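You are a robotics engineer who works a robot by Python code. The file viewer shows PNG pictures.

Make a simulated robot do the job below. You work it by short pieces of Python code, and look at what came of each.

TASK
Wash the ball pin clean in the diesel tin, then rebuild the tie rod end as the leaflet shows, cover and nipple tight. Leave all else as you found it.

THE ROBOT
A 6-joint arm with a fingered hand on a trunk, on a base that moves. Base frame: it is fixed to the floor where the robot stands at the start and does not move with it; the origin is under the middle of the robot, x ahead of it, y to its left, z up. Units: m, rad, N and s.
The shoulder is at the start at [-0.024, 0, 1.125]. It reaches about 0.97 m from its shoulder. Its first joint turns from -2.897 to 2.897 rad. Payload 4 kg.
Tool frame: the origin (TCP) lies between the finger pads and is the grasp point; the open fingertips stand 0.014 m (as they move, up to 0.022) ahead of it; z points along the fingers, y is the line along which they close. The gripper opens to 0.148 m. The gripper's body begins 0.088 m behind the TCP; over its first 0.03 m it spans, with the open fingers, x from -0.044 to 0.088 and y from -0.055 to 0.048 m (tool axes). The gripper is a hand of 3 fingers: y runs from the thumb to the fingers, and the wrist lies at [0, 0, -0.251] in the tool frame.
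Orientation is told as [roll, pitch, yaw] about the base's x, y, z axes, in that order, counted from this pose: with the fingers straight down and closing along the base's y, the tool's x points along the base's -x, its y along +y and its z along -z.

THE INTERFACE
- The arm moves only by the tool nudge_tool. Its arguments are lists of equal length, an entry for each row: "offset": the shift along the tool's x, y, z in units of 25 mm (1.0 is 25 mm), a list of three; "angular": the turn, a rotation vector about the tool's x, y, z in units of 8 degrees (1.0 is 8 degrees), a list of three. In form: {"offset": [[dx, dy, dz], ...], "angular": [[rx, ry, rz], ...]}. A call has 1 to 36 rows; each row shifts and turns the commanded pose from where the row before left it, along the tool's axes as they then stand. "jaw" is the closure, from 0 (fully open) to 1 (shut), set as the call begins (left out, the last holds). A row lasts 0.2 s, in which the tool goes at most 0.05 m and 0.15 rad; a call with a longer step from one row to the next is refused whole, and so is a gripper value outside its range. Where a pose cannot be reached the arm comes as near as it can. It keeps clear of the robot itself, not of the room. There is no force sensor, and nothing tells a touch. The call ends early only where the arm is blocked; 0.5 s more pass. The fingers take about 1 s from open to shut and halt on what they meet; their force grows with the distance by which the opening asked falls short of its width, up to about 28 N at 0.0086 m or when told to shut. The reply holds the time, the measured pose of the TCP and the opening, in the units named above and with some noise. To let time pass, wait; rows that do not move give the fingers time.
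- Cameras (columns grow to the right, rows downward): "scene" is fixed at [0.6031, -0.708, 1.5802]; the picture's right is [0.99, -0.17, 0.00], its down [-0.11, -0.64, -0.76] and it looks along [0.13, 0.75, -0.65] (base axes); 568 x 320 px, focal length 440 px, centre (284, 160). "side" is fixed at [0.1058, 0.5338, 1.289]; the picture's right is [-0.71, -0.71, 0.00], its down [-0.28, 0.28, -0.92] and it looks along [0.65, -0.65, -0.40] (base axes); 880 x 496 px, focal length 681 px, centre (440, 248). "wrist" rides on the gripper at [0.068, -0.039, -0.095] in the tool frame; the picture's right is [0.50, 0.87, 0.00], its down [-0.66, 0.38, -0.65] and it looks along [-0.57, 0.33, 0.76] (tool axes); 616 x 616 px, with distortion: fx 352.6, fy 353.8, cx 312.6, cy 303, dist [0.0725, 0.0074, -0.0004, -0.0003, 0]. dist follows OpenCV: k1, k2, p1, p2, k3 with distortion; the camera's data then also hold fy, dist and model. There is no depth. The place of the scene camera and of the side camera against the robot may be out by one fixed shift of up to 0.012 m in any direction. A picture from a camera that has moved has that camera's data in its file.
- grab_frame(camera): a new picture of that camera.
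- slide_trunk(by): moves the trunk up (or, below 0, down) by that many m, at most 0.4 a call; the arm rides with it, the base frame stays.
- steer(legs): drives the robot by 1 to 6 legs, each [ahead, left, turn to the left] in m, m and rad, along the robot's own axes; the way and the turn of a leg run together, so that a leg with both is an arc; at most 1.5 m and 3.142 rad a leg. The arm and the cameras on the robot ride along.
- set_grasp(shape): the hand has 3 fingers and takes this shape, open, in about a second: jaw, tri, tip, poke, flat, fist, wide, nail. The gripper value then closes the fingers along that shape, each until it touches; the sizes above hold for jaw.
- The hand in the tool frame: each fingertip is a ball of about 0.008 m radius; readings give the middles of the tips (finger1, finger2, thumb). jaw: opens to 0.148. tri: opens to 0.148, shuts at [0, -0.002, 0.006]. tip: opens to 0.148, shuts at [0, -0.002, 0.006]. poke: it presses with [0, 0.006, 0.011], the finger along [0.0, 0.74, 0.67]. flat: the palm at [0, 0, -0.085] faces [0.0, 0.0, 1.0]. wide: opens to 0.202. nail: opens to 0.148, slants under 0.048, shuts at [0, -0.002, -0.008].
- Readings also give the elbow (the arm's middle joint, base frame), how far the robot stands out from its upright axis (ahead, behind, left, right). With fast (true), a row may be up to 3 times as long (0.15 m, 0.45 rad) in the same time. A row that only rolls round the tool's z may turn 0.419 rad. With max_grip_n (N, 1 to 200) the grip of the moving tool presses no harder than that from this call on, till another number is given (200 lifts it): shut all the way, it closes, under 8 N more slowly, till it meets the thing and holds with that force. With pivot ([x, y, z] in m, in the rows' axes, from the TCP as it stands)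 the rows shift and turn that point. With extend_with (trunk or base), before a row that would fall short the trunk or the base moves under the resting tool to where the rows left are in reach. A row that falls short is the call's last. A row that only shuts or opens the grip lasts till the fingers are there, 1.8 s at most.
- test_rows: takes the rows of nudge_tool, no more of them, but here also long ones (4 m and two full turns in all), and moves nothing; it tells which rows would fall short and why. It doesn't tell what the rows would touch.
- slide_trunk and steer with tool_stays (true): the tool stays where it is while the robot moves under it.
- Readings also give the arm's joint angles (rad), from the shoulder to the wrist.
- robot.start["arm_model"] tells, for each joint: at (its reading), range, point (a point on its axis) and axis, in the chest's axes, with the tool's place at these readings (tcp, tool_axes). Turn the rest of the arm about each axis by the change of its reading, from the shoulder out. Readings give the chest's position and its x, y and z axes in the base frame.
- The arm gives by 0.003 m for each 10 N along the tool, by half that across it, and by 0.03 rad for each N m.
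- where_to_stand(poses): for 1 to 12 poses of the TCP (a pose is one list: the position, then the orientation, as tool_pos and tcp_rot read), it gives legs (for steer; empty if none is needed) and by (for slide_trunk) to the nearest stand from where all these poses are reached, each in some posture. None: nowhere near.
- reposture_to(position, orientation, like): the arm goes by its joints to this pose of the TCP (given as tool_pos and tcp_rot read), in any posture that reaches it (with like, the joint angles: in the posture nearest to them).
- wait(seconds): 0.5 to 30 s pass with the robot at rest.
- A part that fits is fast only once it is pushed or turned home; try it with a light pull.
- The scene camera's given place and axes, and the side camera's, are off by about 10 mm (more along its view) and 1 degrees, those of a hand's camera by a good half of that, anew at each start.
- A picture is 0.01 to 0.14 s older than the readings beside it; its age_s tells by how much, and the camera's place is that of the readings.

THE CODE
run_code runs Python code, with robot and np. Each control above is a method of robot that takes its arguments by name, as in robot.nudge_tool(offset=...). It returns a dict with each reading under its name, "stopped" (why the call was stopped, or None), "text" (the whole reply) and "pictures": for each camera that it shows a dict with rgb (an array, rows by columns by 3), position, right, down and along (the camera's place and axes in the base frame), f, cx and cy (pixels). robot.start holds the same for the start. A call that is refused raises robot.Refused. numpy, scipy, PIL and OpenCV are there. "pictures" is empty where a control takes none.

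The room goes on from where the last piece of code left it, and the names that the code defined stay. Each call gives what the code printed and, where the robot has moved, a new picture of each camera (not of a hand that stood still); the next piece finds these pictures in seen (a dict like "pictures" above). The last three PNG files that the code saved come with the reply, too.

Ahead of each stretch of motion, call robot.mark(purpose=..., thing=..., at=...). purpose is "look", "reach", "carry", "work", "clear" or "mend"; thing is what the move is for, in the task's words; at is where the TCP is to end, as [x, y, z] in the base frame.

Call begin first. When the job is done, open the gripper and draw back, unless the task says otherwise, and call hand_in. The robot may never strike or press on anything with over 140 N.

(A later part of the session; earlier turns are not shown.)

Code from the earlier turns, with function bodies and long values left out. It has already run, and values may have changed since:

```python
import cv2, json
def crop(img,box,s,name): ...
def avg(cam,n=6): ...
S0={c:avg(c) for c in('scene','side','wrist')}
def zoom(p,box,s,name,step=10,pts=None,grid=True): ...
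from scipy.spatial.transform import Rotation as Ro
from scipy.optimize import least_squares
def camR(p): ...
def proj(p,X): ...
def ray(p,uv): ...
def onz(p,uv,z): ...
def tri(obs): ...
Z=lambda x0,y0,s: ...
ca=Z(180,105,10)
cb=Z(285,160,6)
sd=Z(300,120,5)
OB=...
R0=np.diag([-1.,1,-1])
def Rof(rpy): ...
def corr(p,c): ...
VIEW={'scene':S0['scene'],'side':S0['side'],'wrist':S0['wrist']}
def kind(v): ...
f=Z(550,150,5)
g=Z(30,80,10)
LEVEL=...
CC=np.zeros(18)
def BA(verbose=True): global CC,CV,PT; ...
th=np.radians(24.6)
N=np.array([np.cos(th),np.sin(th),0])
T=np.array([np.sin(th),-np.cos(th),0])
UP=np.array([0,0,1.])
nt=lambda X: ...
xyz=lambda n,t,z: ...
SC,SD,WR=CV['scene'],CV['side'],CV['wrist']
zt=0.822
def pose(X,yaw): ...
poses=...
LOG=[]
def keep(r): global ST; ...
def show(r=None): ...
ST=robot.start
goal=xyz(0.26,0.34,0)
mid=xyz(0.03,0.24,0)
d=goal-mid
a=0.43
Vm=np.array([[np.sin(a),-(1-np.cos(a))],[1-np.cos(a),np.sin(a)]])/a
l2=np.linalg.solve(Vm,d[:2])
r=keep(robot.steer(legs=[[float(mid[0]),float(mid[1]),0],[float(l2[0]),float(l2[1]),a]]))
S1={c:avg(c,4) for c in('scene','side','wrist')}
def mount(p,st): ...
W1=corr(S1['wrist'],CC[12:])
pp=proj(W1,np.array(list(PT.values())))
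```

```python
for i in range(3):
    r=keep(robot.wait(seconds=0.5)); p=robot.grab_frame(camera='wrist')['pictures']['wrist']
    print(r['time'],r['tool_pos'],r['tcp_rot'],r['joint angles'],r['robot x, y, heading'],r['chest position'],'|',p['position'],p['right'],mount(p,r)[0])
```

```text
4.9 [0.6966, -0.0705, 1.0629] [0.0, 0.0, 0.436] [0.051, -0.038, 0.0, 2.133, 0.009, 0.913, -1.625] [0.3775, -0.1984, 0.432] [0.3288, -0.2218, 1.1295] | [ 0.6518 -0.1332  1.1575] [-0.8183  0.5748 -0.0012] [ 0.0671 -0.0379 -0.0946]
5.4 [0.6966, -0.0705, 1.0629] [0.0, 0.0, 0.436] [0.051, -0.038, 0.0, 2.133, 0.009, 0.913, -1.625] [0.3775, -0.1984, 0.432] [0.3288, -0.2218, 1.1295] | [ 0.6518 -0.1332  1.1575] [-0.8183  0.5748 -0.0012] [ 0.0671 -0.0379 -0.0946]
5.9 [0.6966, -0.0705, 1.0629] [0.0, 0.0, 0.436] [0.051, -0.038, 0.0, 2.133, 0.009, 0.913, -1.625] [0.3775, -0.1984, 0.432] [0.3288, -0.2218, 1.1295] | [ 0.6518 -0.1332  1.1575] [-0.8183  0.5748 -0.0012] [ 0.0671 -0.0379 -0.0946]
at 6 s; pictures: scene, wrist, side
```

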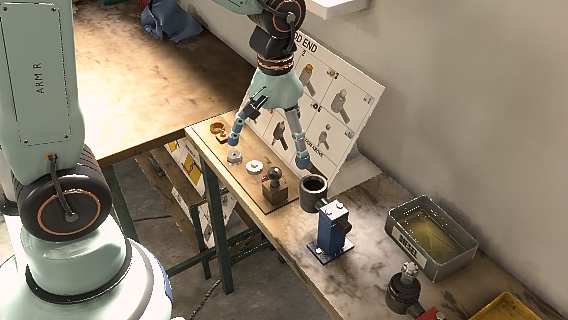

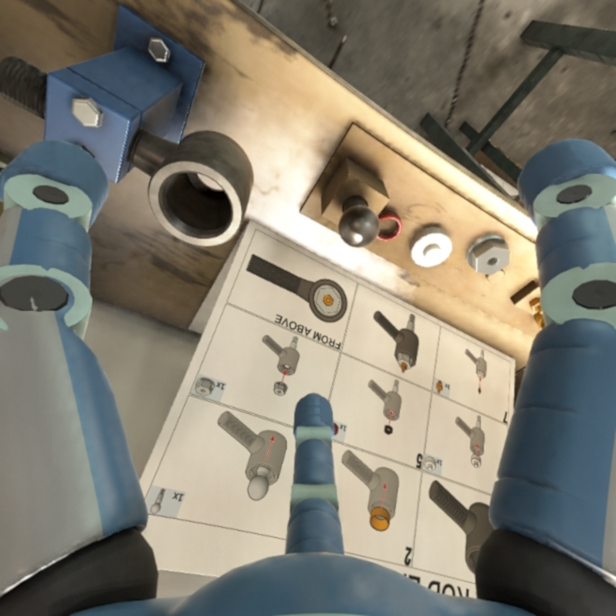

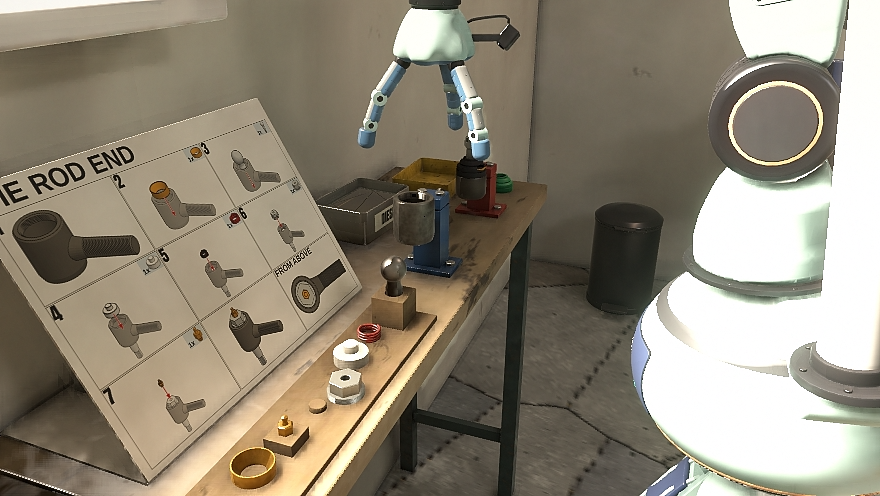

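```python
AM=robot.start['arm_model']
def fk(q,st):
    R=np.eye(3);p=np.zeros(3)
    for i in range(7):
        ax=np.array(AM['axis'][i]); 
        if np.linalg.norm(ax)<.5: continue
        ax=ax/np.linalg.norm(ax); pt=np.array(AM['point'][i]); Ri=Ro.from_rotvec(ax*(q[i]-AM['at'][i])).as_matrix()
        p=p+R@(pt-Ri@pt); R=R@Ri
    X=R@np.array(AM['tcp'])+p; Rt=R@np.array(AM['tool_axes']).T
    C=np.array(st['chest axes']).T
    return np.array(st['chest position'])+C@X, C@Rt
def rpy(R): return Ro.from_matrix(R@R0).as_euler('xyz')
for st_ in (robot.start,LOG[0],ST):
    X,R=fk(st_['joint angles'],st_); print(X,rpy(R),st_['tool_pos'],st_['tcp_rot'])
a_=Z(30,0,5); b_=Z(280,110,5)
VIEW['w1']=S1['wrist']
for k,uv in dict(bolt1=a_(276,573),bolt3=a_(640,255),plate_nl=a_(872,310),plate_nr=a_(447,22),ball=b_(393,584),boardc=b_(365,68),blk_nl_top=b_(547,450),blk_nr_top=b_(345,329),coverhole=b_(1059,758),leaf_nip=b_(240,952),nipblk_nr=b_(1172,972)).items(): OB[k]['w1']=uv
zoom(S1['side'],(340,70,520,180),7,'a.png',pts=proj(SD,np.array(ST['tool_pos'])+np.array(ST['fingertips'])@Rof(ST['tcp_rot']).T)-.5)
zoom(S1['scene'],(215,85,330,185),10,'b.png',pts=proj(SC,np.array(ST['tool_pos'])+np.array(ST['fingertips'])@Rof(ST['tcp_rot']).T)-.5)
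BA()
```

```text
[ 0.3456 -0.0179  1.0628] [ 0.0003 -0.0012 -0.0017] [0.3467, -0.0179, 1.0632] [-0.001, -0.001, 0.0]
[ 0.6981 -0.0693  1.0632] [ 0.0002 -0.0014  0.433 ] [0.6971, -0.0688, 1.0634] [0.0, 0.0, 0.436]
[ 0.6986 -0.0691  1.0631] [ 0.0003 -0.0012  0.4331] [0.6966, -0.0705, 1.0629] [0.0, 0.0, 0.436]
[[-0.0034  0.0013 -0.0067 -0.0138  0.0025  0.0033]
 [ 0.0027  0.0023  0.0161 -0.0113  0.0092 -0.007 ]
 [-0.0034  0.0002 -0.0028  0.0001  0.0052 -0.0005]] 85.14869175085674
ball [0.7042 0.0032 0.8987] {'wrist': [0.0, -0.2], 'side': [0.4, -0.0], 'scene': [-0.3, 0.4], 'w1': [-0.1, 0.6]}
coverhole [0.6211 0.1497 0.8442] {'wrist': [0.4, -0.2], 'side': [0.3, -0.1], 'scene': [-0.3, 0.1], 'w1': [-0.3, 0.2]}
boardc [ 0.6735 -0.0447  0.8225] {'wrist': [-0.9, -0.3], 'side': [-0.1, 0.1], 'scene': [-0.3, 0.2], 'w1': [0.1, 0.4]}
blk_nl_top [0.6755 0.0143 0.8637] {'side': [-0.2, 0.1], 'scene': [-0.1, -1.1], 'w1': [-0.1, -0.3]}
blk_nr_top [ 0.6933 -0.0243  0.8637] {'wrist': [-0.1, 1.0], 'side': [-0.4, 0.0], 'scene': [0.3, 1.0], 'w1': [0.3, -0.3]}
nipblk_nl [0.5789 0.2491 0.834 ] {'wrist': [-0.5, -1.5], 'side': [-0.3, 0.1], 'scene': [-0.1, -0.3]}
nipblk_nr [0.5977 0.2197 0.8336] {'wrist': [-0.0, -0.1], 'side': [-3.6, -1.7], 'scene': [2.6, -0.1], 'w1': [13.7, -16.5]}
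ringtop [0.5859 0.287  0.8337] {'wrist': [-0.0, 1.0], 'side': [0.1, 0.2], 'scene': [-0.1, 0.8]}
leaf_bl [0.6497 0.3615 0.8203] {'wrist': [0.0, 2.3], 'side': [0.3, 0.4], 'scene': [0.5, -0.1]}
leaf_nip [0.7861 0.0836 0.8594] {'wrist': [0.7, -0.4], 'side': [0.5, -0.1], 'scene': [-0.2, -0.2], 'w1': [-0.6, 0.4]}
housing [ 0.7702 -0.0949  0.9525] {'side': [0.3, 0.2], 'scene': [0.3, -0.4]}
bolt1 [ 0.7855 -0.1629  0.9402] {'side': [0.5, 0.0], 'scene': [0.4, -0.4], 'w1': [0.0, 0.0]}
bolt2 [ 0.8111 -0.1508  0.9403] {'side': [0.2, 0.3], 'scene': [0.2, -0.2]}
bolt3 [ 0.7689 -0.1704  0.8288] {'side': [-0.1, -0.1], 'scene': [0.4, 0.0], 'w1': [0.1, -0.1]}
plate_nl [ 0.7473 -0.1474  0.8225] {'side': [0.1, 0.0], 'scene': [-0.5, -0.7], 'w1': [-0.2, 0.0]}
plate_nr [ 0.7723 -0.2014  0.8226] {'side': [-0.2, 0.2], 'scene': [-0.0, 0.2], 'w1': [0.0, -0.0]}
castle [ 0.8772 -0.3332  0.9767] {'side': [-0.1, -0.1], 'scene': [-0.1, 0.1]}
tin_nl [ 0.9298 -0.1341  0.8741] {'side': [-0.4, -0.1], 'scene': [-0.3, 1.1]}
tin_fr [ 1.0765 -0.2434  0.874 ] {'side': [0.0, -0.2], 'scene': [-0.0, -0.1]}
leaf_tr [0.9473 0.0321 1.0826] {'side': [0.0, 0.0], 'scene': [0.0, -0.0]}
side [-2.6 -3.4]
side [ 4.  -0.4]
side [ 0.8 -2. ]
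scene [-0.9  0.9]
scene [-1.4  0.6]
scene [-0.2  0.1]
wrist [3.5 0.4]
wrist [-3.9 -2.1]
wrist [-0.  0.]
at 6 s; pictures: a.png, b.png
```

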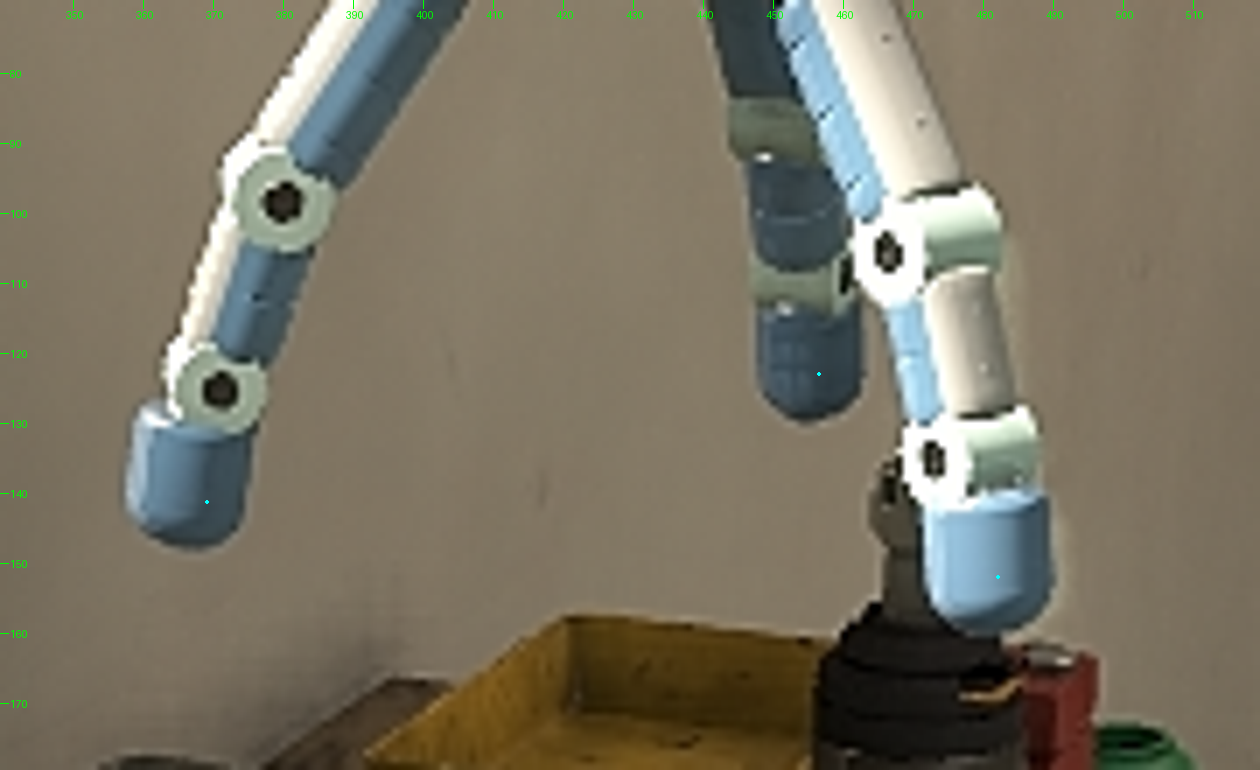

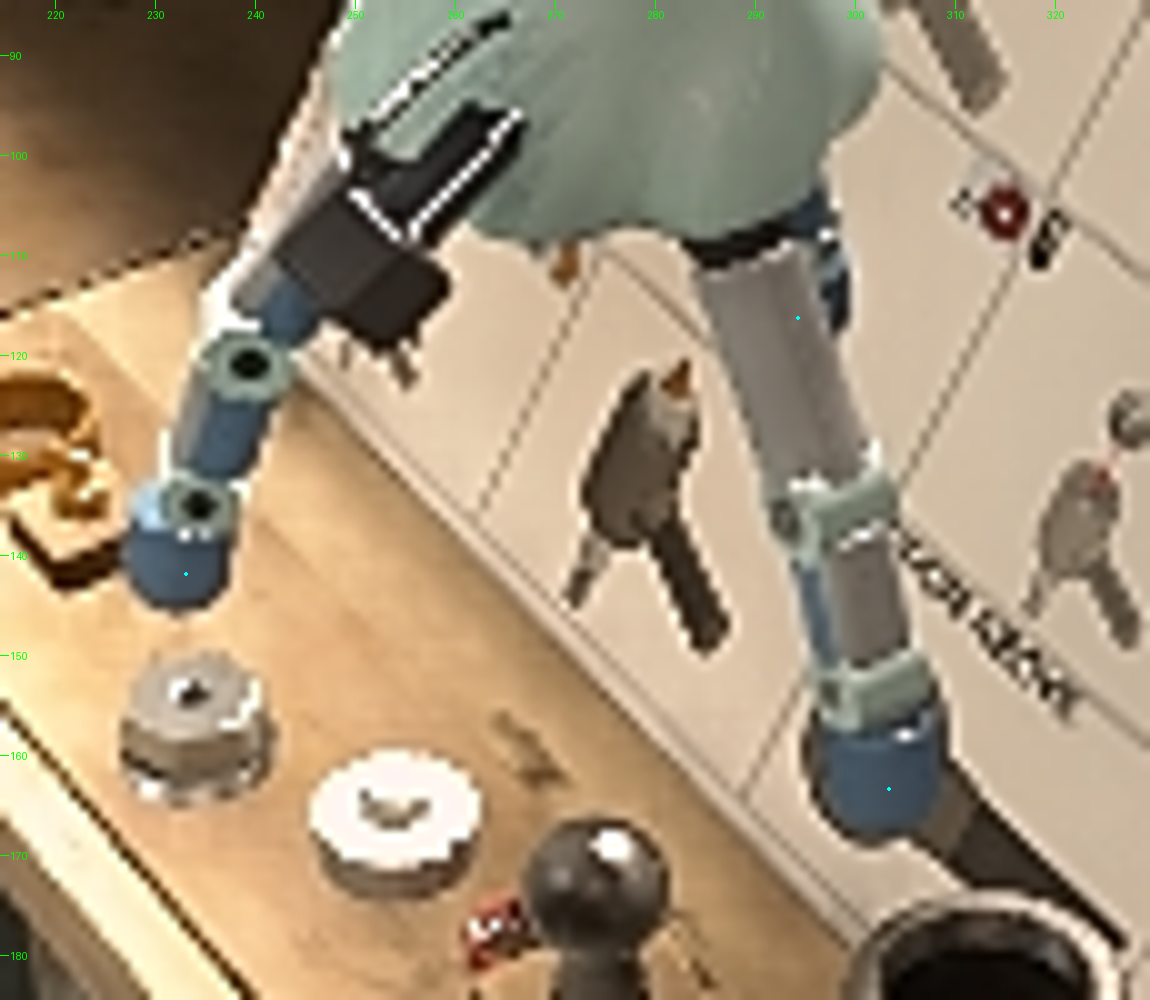

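```python
del OB['nipblk_nr']['w1']
def blob(p,uv,rad):
    g_=p['rgb'].astype(float).mean(2); 
    for it in range(3):
        yy,xx=np.mgrid[0:g_.shape[0],0:g_.shape[1]]; m=(xx+.5-uv[0])**2+(yy+.5-uv[1])**2<rad**2
        v=g_[m]; lo=v.min(); hi=np.percentile(v,70); wgt=np.clip((hi*0.8+lo*.2-v)/(hi-lo),0,.6)
        uv=((wgt*(xx[m]+.5)).sum()/wgt.sum(),(wgt*(yy[m]+.5)).sum()/wgt.sum())
    return uv
e_=Z(340,70,7); h_=Z(215,85,10)
HUB=[] # pose id, view, finger, hub, uv
for pid,v,P_,fi,hb,uv,rad in [
 (0,'side',S0,1,1,f(298,67),6),(0,'side',S0,1,0,f(208,241),5.5),(0,'side',S0,0,1,f(930,219),5.5),(0,'side',S0,0,0,f(944,449),5.5),
 (0,'scene',S0,1,1,g(875,286),2.8),(0,'scene',S0,1,0,g(971,398),2.5),(0,'scene',S0,0,1,g(175,352),2.3),(0,'scene',S0,0,0,g(193,477),2),(0,'scene',S0,2,1,g(496,623),2.5),(0,'scene',S0,2,0,g(534,813),2.3),
 (1,'side',S1,1,1,e_(283,202),4.5),(1,'side',S1,1,0,e_(220,390),4.5),(1,'side',S1,0,1,e_(888,251),4.2),(1,'side',S1,0,0,e_(933,459),4),
 (1,'scene',S1,0,1,h_(248,363),3),(1,'scene',S1,0,0,h_(198,505),2.8),(1,'scene',S1,2,1,h_(784,518),1.8),(1,'scene',S1,2,0,h_(829,691),1.8)]:
    u2=blob(P_[v],uv,rad); HUB.append((pid,v,fi,hb,u2 if np.hypot(u2[0]-uv[0],u2[1]-uv[1])<.8 else uv)); print(np.round(np.subtract(u2,uv),1),end='')
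def ell(p,box,thr):
    g_=cv2.resize(p['rgb'][box[1]:box[3],box[0]:box[2]].astype(np.float32)[...,1],None,fx=4,fy=4,interpolation=cv2.INTER_CUBIC)
    cs,_=cv2.findContours((g_<thr).astype(np.uint8),cv2.RETR_LIST,cv2.CHAIN_APPROX_NONE)
    cx,cy=g_.shape[1]/2,g_.shape[0]/2
    c=min([c for c in cs if cv2.pointPolygonTest(c,(cx,cy),False)>0],key=cv2.contourArea)[:,0].astype(float)
    c=c[(c[:,0]>1)&(c[:,0]<g_.shape[1]-2)]
    e=cv2.fitEllipse(((c+.5)/4+box[:2]).astype(np.float32)); print(e); return e[0]
for fi,hb,box in [(2,0,(26,180,76,210)),(0,0,(548,180,598,210)),(2,1,(0,268,76,320)),(0,1,(566,272,616,316))]:
    HUB.append((0,'wrist',fi,hb,ell(S1['wrist'],box,115)))
```

```text
[0.2 0.3][0.2 0.2][-0.1  0.5][0.2 0.2][-0.  0.][0.1 0.2][0.3 0.3][0.1 0.4][-0.   0.3][1.8 0.2][0.  0.1][0.1 0.1][0.  0.3][0.1 0.1][0.2 0.2][0.2 0. ][-0.  -0.3][0.2 0.3]((50.78111267089844, 194.962646484375), (16.91746711730957, 36.76167297363281), 105.55217742919922)
((573.9345092773438, 194.4832305908203), (17.2856388092041, 36.51106262207031), 73.35088348388672)
((34.986358642578125, 293.6894226074219), (35.29450225830078, 77.41146087646484), 92.48661041259766)
((598.6443481445312, 294.904541015625), (29.82542610168457, 53.14188766479492), 86.66675567626953)
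at 6 s; pictures: none, as the robot has not moved
```

```python
HUB=HUB[:-2]+[(0,'wrist',2,1,(34.2,293.6)),(0,'wrist',0,1,(606.5,294.6))]
MP=np.array([0.0681,-0.0393,-0.0946]); _r=np.array([.5,.8660,0]); _a=np.array([-0.5666,0.3271,0.7563]); _a/=np.linalg.norm(_a); MR=np.array([_r,np.cross(_a,_r),_a]).T
def estpose(st,p):
    R1=Rof(st['tcp_rot']); R2=camR(p)@MR.T
    R=Ro.from_matrix([R1,R2]).mean().as_matrix()
    return (np.array(st['tool_pos'])+p['position']-R@MP)/2, R
POSE={'wrist':estpose(robot.start,S0['wrist']),'w1':estpose(ST,S1['wrist'])}
def wcam(X,R,c=None):
    q={k:S0['wrist'][k] for k in('f','fy','cx','cy','dist')}
    q['position']=X+R@MP; q['right'],q['down'],q['along']=(R@MR).T
    return corr(q,CC[12:] if c is None else c)
FAZ=np.radians([30,150,-90]); HP=np.array([.080,.009,-.012,.072,.009,-.042])
CIRC=[]  # (name, view, edge pixels)
CP={}    # name -> [x,y,z,r]
EXTRA=[]
def BA(verbose=True):
    global CC,PT,CV,HP,PO
    names=list(OB); vs=list(POSE)
    X0=np.array([PT[k] if k in PT else tri([(CV[v],uv) for v,uv in OB[k].items()])[0] for k in names])
    n0=24+6*len(vs)
    def views(x):
        V={'scene':corr(VIEW['scene'],x[:6]),'side':corr(VIEW['side'],x[6:12])}; Pq={}
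        for i,v in enumerate(vs):
            d=x[24+6*i:30+6*i]; X,R=POSE[v]; Pq[v]=(X+d[:3],Ro.from_rotvec(d[3:]).as_matrix()@R); V[v]=wcam(*Pq[v],x[12:18])
        return V,Pq
    def hubres(x,V,Pq):
        r=[]
        for pid,v,fi,hb,uv in HUB:
            X,R=Pq[['wrist','w1'][pid]]; e=np.array([np.cos(FAZ[fi]),np.sin(FAZ[fi]),0]); s=np.array([-e[1],e[0],0]); h=x[18+3*hb:21+3*hb]
            c=X+R@(h[0]*e+[0,0,h[2]]); sg=np.sign((V[v]['position']-c)@(R@s))
            r+=list((proj(V[v],c+sg*h[1]*(R@s))[0]-uv)/(0.4 if v!='wrist' else (1.0,2.5)[hb]))
        return r
    def res(x):
        V,Pq=views(x); X=x[n0:].reshape(-1,3); r=[]
        for v in V:
            ii=[i for i,k in enumerate(names) if v in OB[k]]
            if ii: r+=list(((proj(V[v],X[ii])-np.array([OB[names[i]][v] for i in ii]))/0.5).ravel())
        r+=hubres(x,V,Pq)
        for L in LEVEL:
            z=np.array([X[names.index(k)][2] for k in L]); r+=list((z-z.mean())/0.0004)
        sg=np.array([.009,.009,.014,.012,.012,.012]*2+[.004,.004,.005,.007,.007,.007])
        sp=np.concatenate([[.001,.001,.0005,.001,.001,.003] if v=='wrist' else [.0005]*3+[.001]*3 for v in vs])
        return np.r_[r,x[:18]/sg,x[24:n0]/sp]
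    s=least_squares(res,np.r_[CC,HP,np.zeros(6*len(vs)),X0.ravel()],loss='soft_l1',x_scale=0.01)
    CC=s.x[:18]; HP=s.x[18:24]; PT=dict(zip(names,s.x[n0:].reshape(-1,3))); CV,PO=views(s.x)
    for v in CV: CV[v]['rgb']=VIEW[v]['rgb']
    cov=np.linalg.inv(s.jac.T@s.jac); sd_=np.sqrt(np.diag(cov))
    if verbose:
        print(CC.reshape(3,6),s.cost,'sd mount',sd_[12:18]); print(HP); print(s.x[24:n0].reshape(-1,6))
        for i,k in enumerate(names): print(k,PT[k],sd_[n0+3*i:n0+3*i+3],{v:(proj(CV[v],PT[k])[0]-uv).round(1).tolist() for v,uv in OB[k].items()})
        print(np.round(hubres(s.x,CV,PO),1))
BA()
```

```text
[[-0.0007  0.0057 -0.0061 -0.0094 -0.0042  0.0051]
 [ 0.0055  0.0037  0.0262 -0.0063  0.0121 -0.0041]
 [-0.0003 -0.001  -0.0083 -0.0007  0.001   0.0016]] 40.61496376705465 sd mount [0.0005 0.0032 0.0038 0.0024 0.0033 0.0021]
[ 0.078   0.0081 -0.0154  0.0664  0.009  -0.0473]
[[-0.0001 -0.0005 -0.      0.0001  0.0001 -0.0004]
 [ 0.      0.0001  0.     -0.0001 -0.0002 -0.0001]]
ball [ 0.6996 -0.0001  0.9032] [0.0008 0.0009 0.0051] {'wrist': [0.0, -0.4], 'side': [0.1, -0.2], 'scene': [-0.3, 0.3], 'w1': [-0.1, 0.4]}
coverhole [0.6172 0.1453 0.8494] [0.001  0.0012 0.0052] {'wrist': [-0.1, 0.1], 'side': [0.0, 0.1], 'scene': [0.1, 0.1], 'w1': [0.1, 0.1]}
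boardc [ 0.6692 -0.0478  0.8275] [0.0009 0.0011 0.0051] {'wrist': [-0.9, -0.0], 'side': [0.1, 0.3], 'scene': [-0.2, 0.1], 'w1': [0.1, 0.3]}
blk_nl_top [0.6711 0.0108 0.8686] [0.0008 0.0011 0.0051] {'side': [-0.3, 0.1], 'scene': [-0.0, -1.2], 'w1': [-0.1, -0.4]}
blk_nr_top [ 0.6888 -0.0275  0.8685] [0.0009 0.001  0.0051] {'wrist': [-0.1, 1.1], 'side': [-0.4, -0.0], 'scene': [0.3, 0.8], 'w1': [0.3, -0.3]}
nipblk_nl [0.5738 0.244  0.8414] [0.0012 0.0015 0.0052] {'wrist': [-0.3, -0.7], 'side': [-0.2, 0.0], 'scene': [-0.2, -0.6]}
nipblk_nr [0.5881 0.2138 0.8412] [0.0016 0.0016 0.0052] {'wrist': [1.3, -1.1], 'side': [-0.0, -0.7], 'scene': [0.8, -0.1]}
ringtop [0.5809 0.2812 0.8409] [0.0013 0.0016 0.0052] {'wrist': [-0.0, 1.6], 'side': [0.1, 0.2], 'scene': [-0.1, 0.7]}
leaf_bl [0.6434 0.3538 0.8281] [0.0016 0.0018 0.0053] {'wrist': [0.1, 2.7], 'side': [0.2, 0.3], 'scene': [0.5, 0.1]}
leaf_nip [0.7806 0.079  0.8649] [0.0011 0.0012 0.0052] {'wrist': [0.4, -0.5], 'side': [0.1, -0.3], 'scene': [-0.0, -0.2], 'w1': [-0.2, 0.0]}
housing [ 0.7655 -0.0986  0.9558] [0.0012 0.0013 0.0051] {'side': [0.2, 0.1], 'scene': [0.2, -0.3]}
bolt1 [ 0.7807 -0.1657  0.9438] [0.001  0.0009 0.0051] {'side': [0.2, 0.0], 'scene': [0.2, -0.6], 'w1': [-0.0, -0.0]}
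bolt2 [ 0.806  -0.1543  0.9439] [0.0012 0.0013 0.0051] {'side': [0.1, 0.2], 'scene': [0.2, -0.1]}
bolt3 [ 0.7638 -0.1731  0.8338] [0.001  0.0012 0.0052] {'side': [0.0, -0.0], 'scene': [0.3, -0.1], 'w1': [0.1, -0.1]}
plate_nl [ 0.7423 -0.1502  0.8277] [0.001  0.0011 0.0052] {'side': [0.2, 0.1], 'scene': [-0.5, -0.9], 'w1': [-0.2, 0.1]}
plate_nr [ 0.7671 -0.2039  0.8278] [0.001  0.0012 0.0052] {'side': [-0.1, 0.3], 'scene': [-0.1, 0.1], 'w1': [-0.1, 0.0]}
castle [ 0.8718 -0.3361  0.9802] [0.0015 0.0016 0.0052] {'side': [-0.2, -0.2], 'scene': [-0.2, 0.2]}
tin_nl [ 0.9227 -0.1379  0.8795] [0.0018 0.0018 0.0052] {'side': [-0.4, -0.3], 'scene': [-0.3, 1.0]}
tin_fr [ 1.0676 -0.2466  0.8795] [0.0022 0.0018 0.0052] {'side': [0.1, 0.0], 'scene': [0.1, -0.1]}
leaf_tr [0.9408 0.0262 1.0848] [0.0017 0.0013 0.0051] {'side': [-0.1, -0.2], 'scene': [-0.1, 0.4]}
[-0.4  0.2  0.  -0.4 -0.2 -0.2  0.1  0.2  0.   0.5 -0.1  0.2 -0.2  0.8 -0.4  0.1 -0.5 -0.2  0.2 -0.6  0.2 -0.3 -0.1 -0.1 -0.1 -0.1  0.6  0.4  0.1
 -0.3  0.2 -0.3  1.2  0.6 -0.2 -0.4  1.  -0.   0.5 -0.2 -2.1  0.5 -3.3 -0.2]
at 6 s; pictures: none, as the robot has not moved
```

```python
from scipy.spatial.transform import Slerp
def Ryaw(y): return Rof([0,0,y])
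CMD=[POSE['w1'][0].copy(),Ryaw(0.436)]
def plan(wps,v=0.16,wv=0.6,acc=0.5,blend=0.03,start=None,wacc=None):
    """wps: list of (X,R); smooth path with rounded corners; returns poses at 0.2 s"""
    P0=start or CMD
    Xs=[P0[0]]+[np.array(x,float) for x,_ in wps]; Rs=[P0[1]]
    for _,R in wps: Rs.append(Rs[-1] if R is None else (Ryaw(R) if np.isscalar(R) else R))
    n=len(Xs); sl=Slerp(np.arange(n),Ro.from_matrix(np.array(Rs)))
    V=[np.r_[x,i] for i,x in enumerate(Xs)]; D=[V[0]]
    for i in range(1,n-1):
        la=np.linalg.norm(Xs[i]-Xs[i-1]); lb=np.linalg.norm(Xs[i+1]-Xs[i]); b=blend[i-1] if isinstance(blend,(list,tuple)) else blend
        A=V[i]+(V[i-1]-V[i])*min(.5 if i>1 else .95,b/max(la,1e-6)); B=V[i]+(V[i+1]-V[i])*min(.5 if i<n-2 else .95,b/max(lb,1e-6))
        D+=list(np.linspace(D[-1],A,30)[1:])+[(1-u)**2*A+2*u*(1-u)*V[i]+u*u*B for u in np.linspace(0,1,30)[1:]]
    D+=list(np.linspace(D[-1],V[-1],30)[1:]); D=np.array(D); RR=sl(np.clip(D[:,3],0,n-1))
    ds=np.maximum(np.linalg.norm(np.diff(D[:,:3],axis=0),axis=1)/v,(RR[:-1].inv()*RR[1:]).magnitude()/wv)+1e-9
    s=np.r_[0,np.cumsum(ds)]; L=s[-1]; ta=v/acc if wacc is None else wacc
    Tt=L+ta if L>ta else 2*np.sqrt(L*ta); k=max(1,int(np.ceil(Tt/0.2))); ta=min(ta,Tt/2)
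    t=np.linspace(0,Tt,k+1)[1:]; vp=L/(Tt-ta)
    ss=np.where(t<ta,vp*t*t/2/ta,np.where(t>Tt-ta,L-vp*(Tt-t)**2/2/ta,vp*(t-ta/2)))
    Q=np.array([np.interp(ss,s,D[:,j]) for j in range(4)]).T
    return [(q[:3],sl(np.clip(q[3],0,n-1)).as_matrix()) for q in Q]
def rows(poses,start=None):
    X,R=start or CMD; off=[];ang=[]
    for X2,R2 in poses:
        off.append((R.T@(X2-X)/0.025).tolist()); ang.append((Ro.from_matrix(R.T@R2).as_rotvec()/np.radians(8)).tolist()); X,R=X2,R2
    return off,ang
HIST=[]
def run(poses,quiet=False,**kw):
    global CMD
    for i in range(0,len(poses),36):
        ch=poses[i:i+36]; o,a=rows(ch)
        r=keep(robot.nudge_tool(offset=o,angular=a,**kw)); CMD=[ch[-1][0].copy(),ch[-1][1].copy()]
        p=r['pictures'].get('wrist') or robot.grab_frame(camera='wrist')['pictures']['wrist']
        X,R=estpose(r,p); Xf,Rf=fk(r['joint angles'],r)
        HIST.append(dict(cmd=CMD,est=(X,R),fk=(Xf,Rf),r=LOG[-1]))
        if not quiet:
            show(r); print('  est-cmd mm',((X-CMD[0])*1e3).round(1),'read-cmd',((np.array(r['tool_pos'])-CMD[0])*1e3).round(1),'fk-cmd',((Xf-CMD[0])*1e3).round(1),'rot mrad',(Ro.from_matrix(R@CMD[1].T).as_rotvec()*1e3).round(1),'chest',r['chest position'])
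        if r['stopped']: print('STOPPED',r['text']); break
    return r
def go(wps,jaw=None,grip=None,quiet=False,**kw):
    k={}
    if jaw is not None: k['jaw']=float(jaw)
    if grip is not None: k['max_grip_n']=grip
    return run(plan(wps,**kw),quiet=quiet,**k)
def grip(jaw,n=None,quiet=False):
    k={'jaw':float(jaw)}
    if n is not None: k['max_grip_n']=n
    return run([tuple(CMD)],quiet=quiet,**k)
J=lambda gap:1-gap/0.148
def mark(p,t,at): robot.mark(purpose=p,thing=t,at=[float(v) for v in at])
def snap(n=3): return {c:avg(c,n) for c in('scene','side','wrist')}
def tipsw(): return HIST[-1]['est'][0]+np.array(ST['fingertips'])@HIST[-1]['est'][1].T
B=PT['ball'].copy()
mark('reach','ball pin',B)
go([(B+[0,0,0.10],None),(B+[0,0,0.04],None)],jaw=J(0.06),blend=0.05)
S2=snap()
```

```text
t 7.8 pos [0.7001, 0.0007, 0.9426] rot [0.0, 0.0, 0.436] gap 0.0563 stopped None
  tips [[0.024, 0.0136, 0.003], [-0.0241, 0.014, 0.0031], [-0.0008, -0.0371, 0.0049]] q [-0.115, 0.26, 0.0, 2.152, -0.028, 0.599, -1.435] base [0.3774, -0.1984, 0.432]
  est-cmd mm [ 0.1  1.1 -0.6] read-cmd [ 0.5  0.8 -0.6] fk-cmd [ 1.2  0.6 -1.1] rot mrad [-0.7  0.  -0.1] chest [0.3288, -0.2218, 1.1295]
at 8 s; pictures: scene, wrist, side
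```

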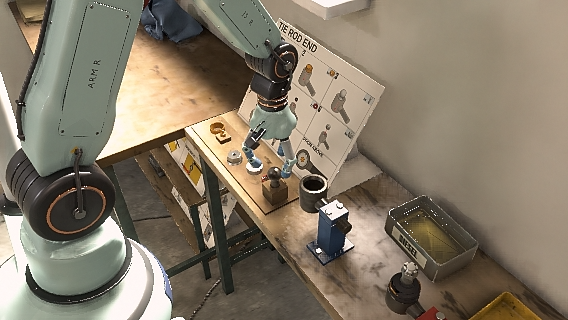

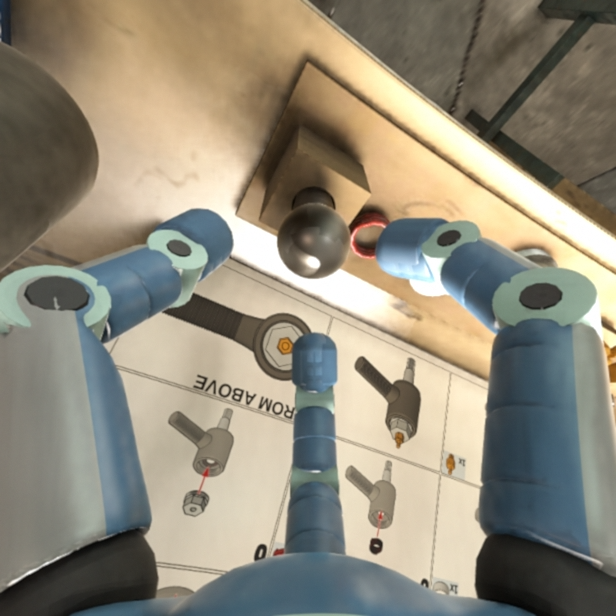

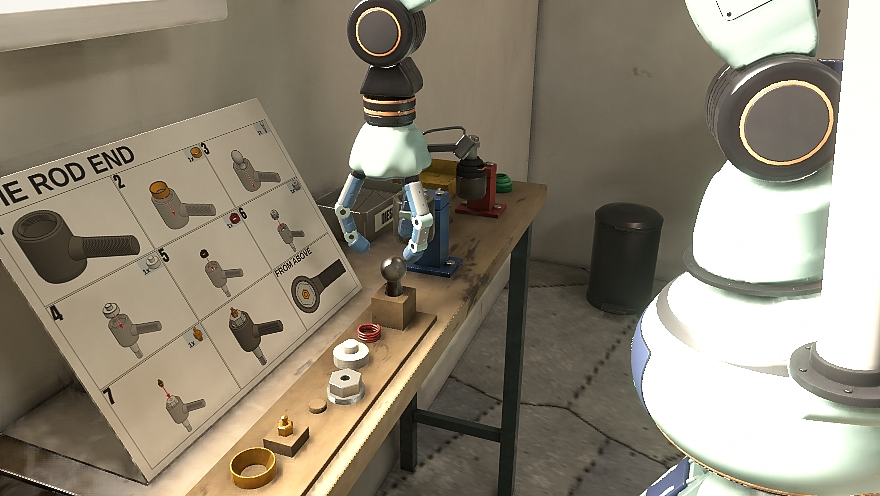

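```python
print(ST['text'])
W=wcam(*HIST[-1]['est']); W['rgb']=S2['wrist']['rgb']
tp=np.vstack([tipsw(),B,HIST[-1]['est'][0]])
zoom(W,(120,100,500,420),3.5,'a.png',20,pts=proj(W,tp)-.5)
zoom(S2['side'],(320,160,460,310),8,'b.png',pts=proj(CV['side'],tp)-.5)
zoom(S2['scene'],(230,110,330,210),10,'c.png',pts=proj(CV['scene'],tp)-.5)
```

```text
time: 7.8
tool_pos: [0.7001, 0.0007, 0.9426]
tcp_rot: [0.0, 0.0, 0.436]
finger_gap: 0.0563
shape: jaw
fingertips: [[0.024, 0.0136, 0.003], [-0.0241, 0.014, 0.0031], [-0.0008, -0.0371, 0.0049]]
joint angles: [-0.115, 0.26, 0.0, 2.152, -0.028, 0.599, -1.435]
elbow: [0.5101, -0.1226, 1.4572]
joints allow a turn about the tool's z of: [4.363, -1.571]
trunk travel left (down, up): [-0.275, 0.042]
robot x, y, heading: [0.3774, -0.1984, 0.432]
stands out: [0.442, 0.278, 0.341, 0.26]
chest position: [0.3288, -0.2218, 1.1295]
chest axes: [[0.899, 0.4176, -0.1322], [-0.4212, 0.9069, 0.0], [0.1199, 0.0557, 0.9912]]
at 8 s; pictures: a.png, b.png, c.png
```

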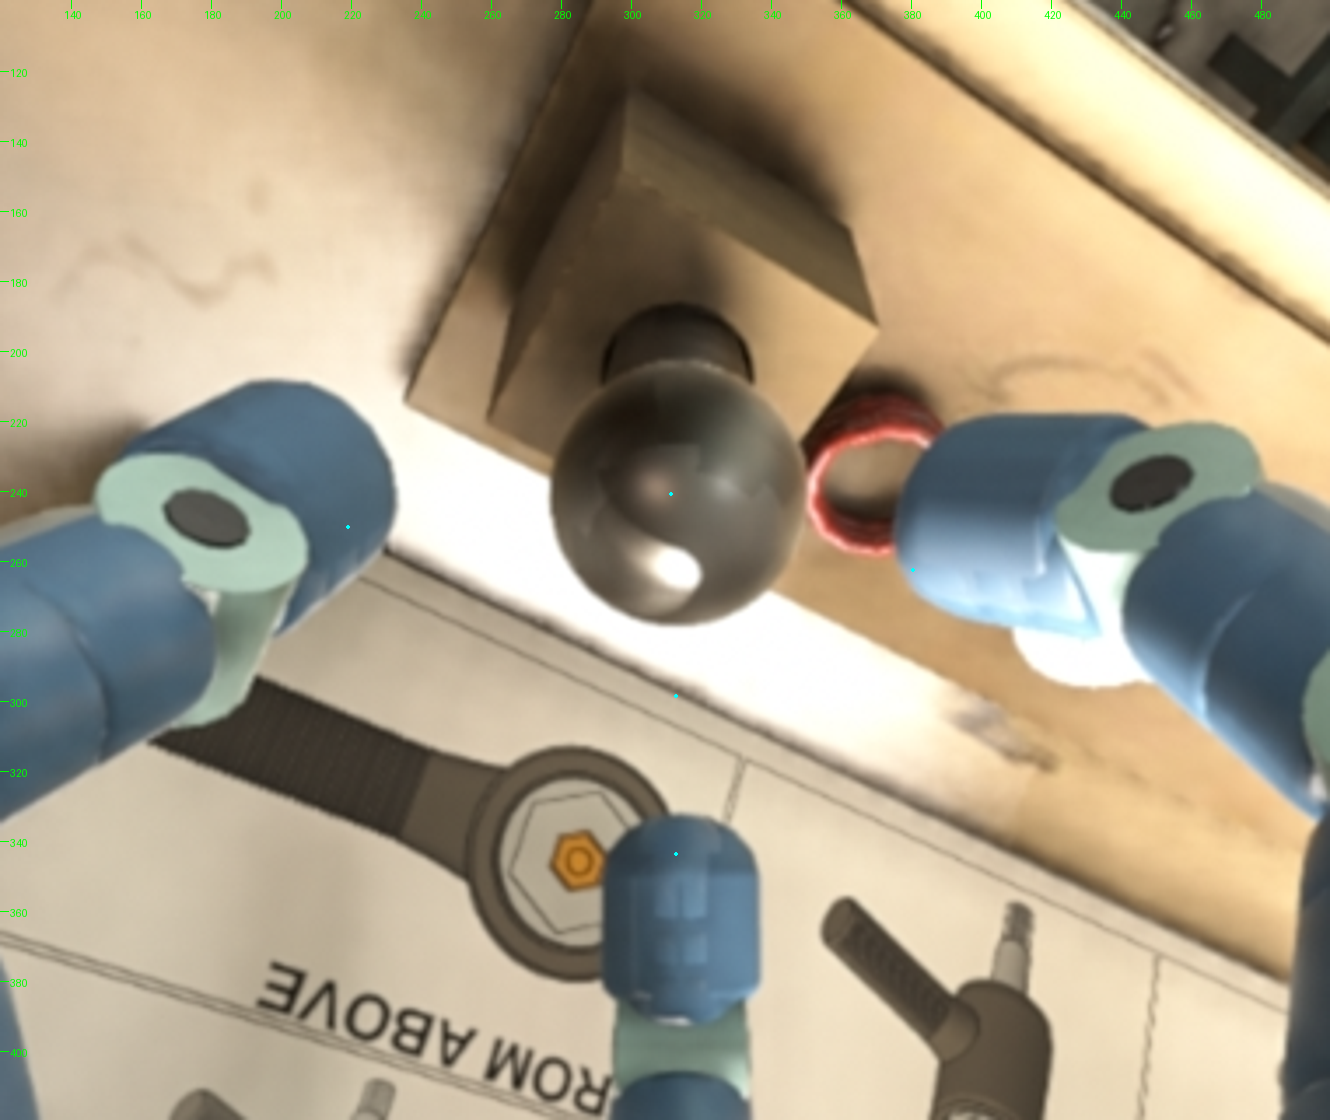

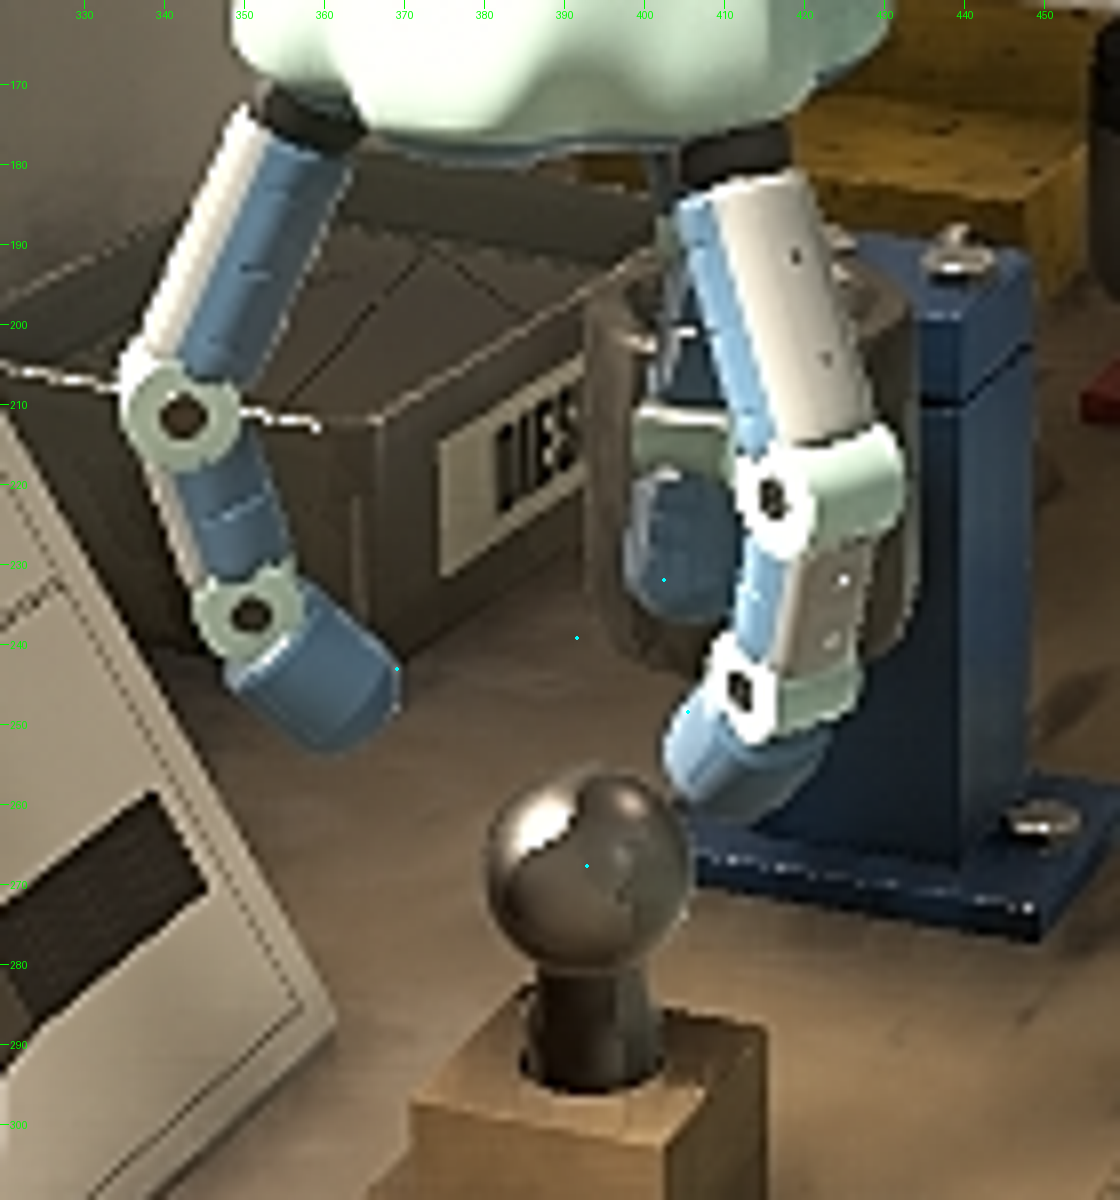

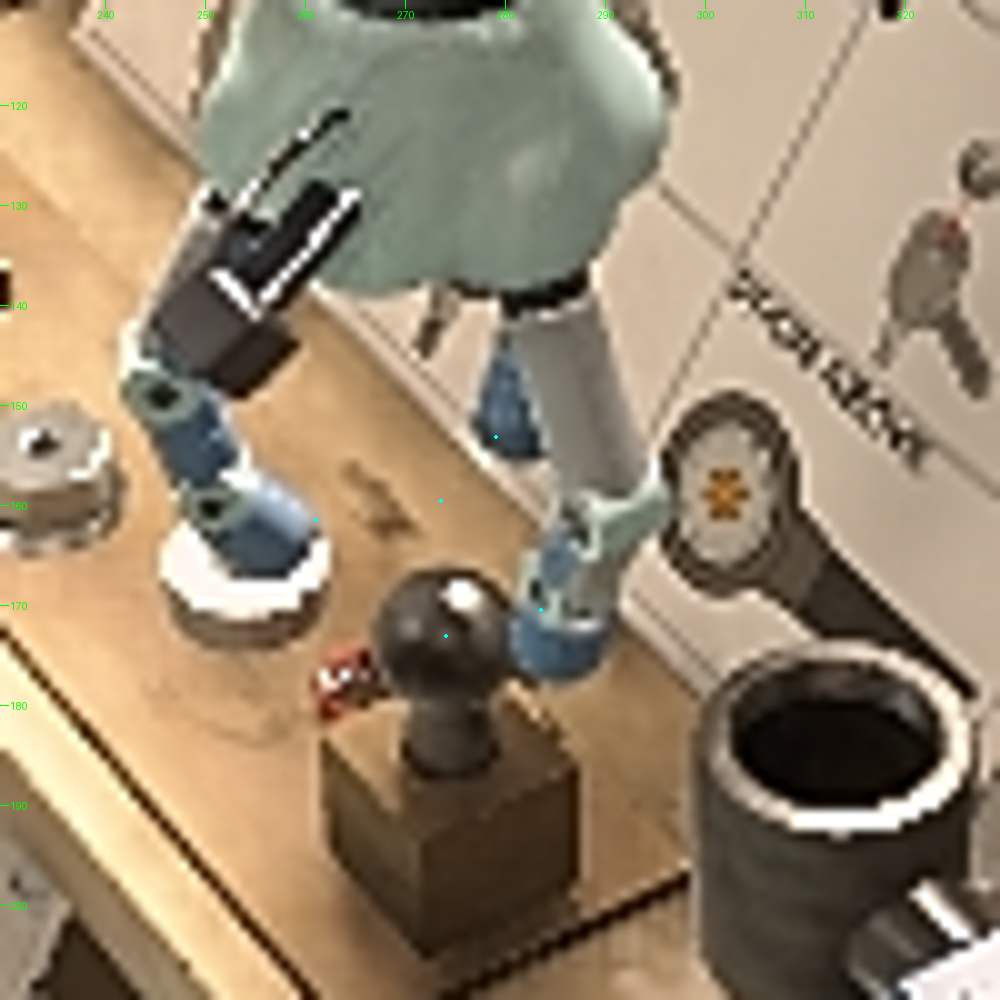

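```python
def addview(name,S):
    VIEW[name]=S['wrist']; POSE[name]=HIST[-1]['est']; CV[name]=wcam(*POSE[name]); CV[name]['rgb']=S['wrist']['rgb']; return CV[name]
addview('w2',S2); z_=Z(120,100,3.5)
from scipy.ndimage import map_coordinates, gaussian_filter
def edges(p,uv,nrm,search=3,sign=0,mn=4):
    img=gaussian_filter(p['rgb'].astype(float),(.6,.6,0)); s=np.arange(-search,search+.01,.1); out=[];ok=[]
    for q,n_ in zip(uv,nrm):
        pts=q[None]+s[:,None]*n_[None]-.5
        def smp(o): return np.array([map_coordinates(img[...,c],[pts[:,1]+o*n_[1],pts[:,0]+o*n_[0]],order=1,mode='nearest') for c in range(3)])
        d=smp(.7)-smp(-.7); g_=np.linalg.norm(d,axis=0)/1.73 if sign==0 else sign*d.mean(0)
        i=np.argmax(g_); m=g_>0.8*g_[i]; a=i
        while a>0 and m[a-1]: a-=1
        b=i
        while b<len(s)-1 and m[b+1]: b+=1
        out.append(q+n_*(s[a]+s[b])/2); ok.append(g_[i]>mn and a>0 and b<len(s)-1)
    return np.array(out),np.array(ok)
def fitball(p,X,r=0.0165,search=4):
    for it in range(3):
        d=X-p['position'] if it==0 else d; D=np.linalg.norm(X-p['position']); d=d/np.linalg.norm(d); al=np.arcsin(r/D) if it==0 else al
        e1=np.cross(d,UP);e1/=np.linalg.norm(e1);e2=np.cross(d,e1);a=np.linspace(0,2*np.pi,60,endpoint=False)
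        mk=lambda al:proj(p,p['position']+np.cos(al)*d+np.sin(al)*(np.cos(a)[:,None]*e1+np.sin(a)[:,None]*e2))
        uv=mk(al);n_=mk(al*1.05)-uv;n_/=np.linalg.norm(n_,axis=1)[:,None]
        E,ok=edges(p,uv,n_,search if it==0 else 2); rs=np.array([ray(p,q) for q in E[ok]])
        s=least_squares(lambda x:(np.arccos(rs@((d+x[0]*e1+x[1]*e2)/np.linalg.norm(d+x[0]*e1+x[1]*e2)))-x[2])*p['f'],[0,0,al],loss='cauchy',f_scale=.3,x_scale=.001)
        d=d+s.x[0]*e1+s.x[1]*e2; al=s.x[2]
    return tuple(proj(p,p['position']+d)[0]), np.sin(al)*D
for v in ('wrist','w1','w2','side','scene'):
    uv,r_=fitball(CV[v],PT['ball'],search=4 if v=='w2' else 2); print(v,uv,r_,OB['ball'].get(v)); OB['ball'][v]=uv
OB['blk_nl_top']['w2']=z_(879,325); OB['leaf_nip']['w2']=z_(578,861); OB['blk_nr_top']['w2']=z_(622,170); OB['boardc']['w2']=(308.5,61.5)
OB['blk_fr_top']=dict(w1=b_(207,531),w2=z_(487,419),scene=ca(1078,818))
OB['boardc2']=dict(w1=b_(100,511),w2=z_(406,401))
LEVEL[0].append('blk_fr_top'); LEVEL.append(['boardc','boardc2'])
BA()
```

```text
wrist (np.float64(186.74525353267563), np.float64(406.5074628443292)) 0.016424207552353638 (186.5, 407.0)
w1 (np.float64(358.2561882355498), np.float64(227.50576695730226)) 0.016210065447666566 (358.6, 226.8)
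w2 (np.float64(313.92334158645224), np.float64(241.53534620590483)) 0.01674522140102952 None
side (np.float64(393.4392156426561), np.float64(268.77693464620165)) 0.01634714424392809 (393.2857142857143, 268.42857142857144)
scene (np.float64(274.95356123853185), np.float64(173.60344651493864)) 0.016192433164124054 (274.9, 173.3)
[[-0.0003  0.0071 -0.0056 -0.0073 -0.0051  0.0049]
 [ 0.0058  0.0029  0.0256 -0.0074  0.0115 -0.0034]
 [-0.0006 -0.001  -0.0086 -0.0015  0.0029  0.002 ]] 43.82756791695366 sd mount [0.0005 0.0032 0.0038 0.0021 0.0028 0.002 ]
[ 0.078   0.0082 -0.0156  0.0665  0.0091 -0.0475]
[[-0.0002 -0.0004  0.      0.0001  0.     -0.0003]
 [-0.0001  0.0004 -0.      0.0002 -0.0002  0.0001]
 [ 0.0002 -0.0002  0.     -0.0002  0.0002 -0.0001]]
ball [0.6994 0.0007 0.9029] [0.0006 0.0007 0.005 ] {'wrist': [0.0, -0.3], 'side': [-0.1, -0.2], 'scene': [-0.4, 0.1], 'w1': [0.3, -0.2], 'w2': [-0.2, 0.2]}
coverhole [0.6167 0.146  0.85  ] [0.0008 0.001  0.0051] {'wrist': [-0.1, -0.0], 'side': [0.1, 0.1], 'scene': [0.1, 0.2], 'w1': [0.1, 0.2]}
boardc [ 0.6689 -0.0468  0.8277] [0.0006 0.0007 0.0051] {'wrist': [-0.7, 0.0], 'side': [-0.1, 0.3], 'scene': [-0.2, 0.0], 'w1': [0.2, 1.0], 'w2': [-0.1, -0.2]}
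blk_nl_top [0.6707 0.0114 0.8686] [0.0006 0.0007 0.0051] {'side': [-0.1, 0.3], 'scene': [-0.1, -1.0], 'w1': [-0.1, -0.4], 'w2': [-0.0, 0.1]}
blk_nr_top [ 0.6886 -0.0272  0.8684] [0.0006 0.0007 0.0051] {'wrist': [-0.3, 0.8], 'side': [-0.3, 0.0], 'scene': [0.4, 1.0], 'w1': [-0.1, -0.5], 'w2': [0.3, 0.1]}
nipblk_nl [0.5734 0.2447 0.842 ] [0.0011 0.0012 0.0051] {'wrist': [-0.3, -0.8], 'side': [-0.2, -0.0], 'scene': [-0.2, -0.6]}
nipblk_nr [0.5876 0.2146 0.8418] [0.0016 0.0014 0.0052] {'wrist': [1.4, -1.1], 'side': [-0.0, -0.7], 'scene': [0.8, -0.1]}
ringtop [0.5804 0.2819 0.8416] [0.0011 0.0013 0.0052] {'wrist': [-0.0, 1.5], 'side': [0.1, 0.2], 'scene': [-0.1, 0.7]}
leaf_bl [0.6428 0.3546 0.8291] [0.0014 0.0015 0.0052] {'wrist': [0.1, 2.7], 'side': [0.2, 0.3], 'scene': [0.5, 0.1]}
leaf_nip [0.7802 0.0798 0.8655] [0.0009 0.0009 0.0051] {'wrist': [0.5, -0.5], 'side': [0.0, -0.4], 'scene': [-0.1, -0.2], 'w1': [-0.1, 0.3], 'w2': [-0.1, -0.2]}
housing [ 0.7652 -0.098   0.9559] [0.0011 0.0012 0.0051] {'side': [0.2, 0.1], 'scene': [0.2, -0.3]}
bolt1 [ 0.7805 -0.1652  0.9437] [0.0009 0.0008 0.0051] {'side': [0.3, 0.0], 'scene': [0.2, -0.5], 'w1': [0.0, -0.0]}
bolt2 [ 0.8058 -0.1537  0.9439] [0.0011 0.0012 0.0051] {'side': [0.1, 0.3], 'scene': [0.2, -0.1]}
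bolt3 [ 0.7635 -0.1724  0.8339] [0.0009 0.0009 0.0052] {'side': [0.1, -0.0], 'scene': [0.3, -0.0], 'w1': [0.1, -0.0]}
plate_nl [ 0.742  -0.1495  0.8277] [0.0009 0.0009 0.0052] {'side': [0.3, 0.1], 'scene': [-0.5, -0.8], 'w1': [-0.3, 0.1]}
plate_nr [ 0.7668 -0.2032  0.8278] [0.0009 0.001  0.0052] {'side': [-0.0, 0.2], 'scene': [-0.1, 0.2], 'w1': [-0.1, 0.1]}
castle [ 0.8716 -0.3354  0.98  ] [0.0014 0.0015 0.0052] {'side': [-0.3, -0.2], 'scene': [-0.2, 0.2]}
tin_nl [ 0.9224 -0.1371  0.8795] [0.0017 0.0016 0.0052] {'side': [-0.4, -0.2], 'scene': [-0.3, 1.0]}
tin_fr [ 1.0672 -0.2457  0.8795] [0.002  0.0015 0.0052] {'side': [0.1, 0.0], 'scene': [0.0, -0.1]}
leaf_tr [0.9404 0.0267 1.0851] [0.0015 0.0012 0.0051] {'side': [-0.1, -0.2], 'scene': [-0.1, 0.4]}
blk_fr_top [ 0.7277 -0.0102  0.8684] [0.0007 0.0007 0.0051] {'w1': [0.3, -0.4], 'w2': [-0.2, 0.2], 'scene': [0.0, -0.4]}
boardc2 [ 0.7551 -0.0081  0.8278] [0.0009 0.0008 0.0051] {'w1': [-0.1, 0.6], 'w2': [0.1, -0.3]}
[-0.4  0.1  0.1 -0.5 -0.3 -0.2  0.1  0.2  0.2  0.6  0.1  0.3 -0.3  0.8 -0.5  0.2 -0.5 -0.3  0.1 -0.7  0.2 -0.3 -0.1 -0.  -0.1 -0.1  0.7  0.4  0.1
 -0.2  0.1 -0.2  1.3  0.5 -0.1 -0.4  1.  -0.1  0.6 -0.1 -1.8  0.6 -3.2 -0.2]
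at 8 s; pictures: none, as the robot has not moved
```

```python
B=PT['ball'].copy(); ty=CMD[1][:,1]
G=B+0.002*ty+[0,-0.0008,0.002]
mark('reach','ball pin',G)
go([(G,None)],v=0.08)
Sa=snap(2)
grip(1,20)
S3=snap()
W=addview('w3',S3); tp=np.vstack([tipsw(),B,HIST[-1]['est'][0]])
zoom(W,(120,120,500,440),3.5,'a.png',20,pts=proj(W,tp)-.5)
zoom(S3['side'],(320,190,460,340),8,'b.png',pts=proj(CV['side'],tp)-.5)
zoom(Sa['side'],(320,190,460,340),8,'c.png')
```

```text
t 9.0 pos [0.6988, 0.0026, 0.9042] rot [0.0, 0.0, 0.436] gap 0.0602 stopped None
  tips [[0.0331, 0.0181, 0.0057], [-0.0331, 0.0188, 0.0063], [0.0001, -0.0378, 0.0066]] q [-0.119, 0.347, 0.0, 2.166, -0.033, 0.497, -1.424] base [0.3775, -0.1984, 0.432]
  est-cmd mm [ 0.4  0.9 -0.8] read-cmd [ 0.3  0.9 -0.7] fk-cmd [ 0.9 -0.5 -0.4] rot mrad [-0.2  0.2 -0.3] chest [0.3281, -0.2233, 1.1301]
t 11.7 pos [0.699, 0.0026, 0.9046] rot [0.0, 0.0, 0.436] gap 0.0306 stopped None
  tips [[0.0185, 0.0115, 0.0055], [-0.0175, 0.011, 0.0048], [-0.0001, -0.021, 0.0049]] q [-0.119, 0.346, 0.0, 2.166, -0.035, 0.497, -1.422] base [0.3775, -0.1984, 0.432]
  est-cmd mm [ 0.5  0.9 -0.4] read-cmd [ 0.5  0.9 -0.3] fk-cmd [ 1.2 -0.6 -0. ] rot mrad [-0.4  0.  -0.3] chest [0.3281, -0.2233, 1.1301]
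at 12 s; pictures: scene, wrist, side, a.png, b.png, c.png
```

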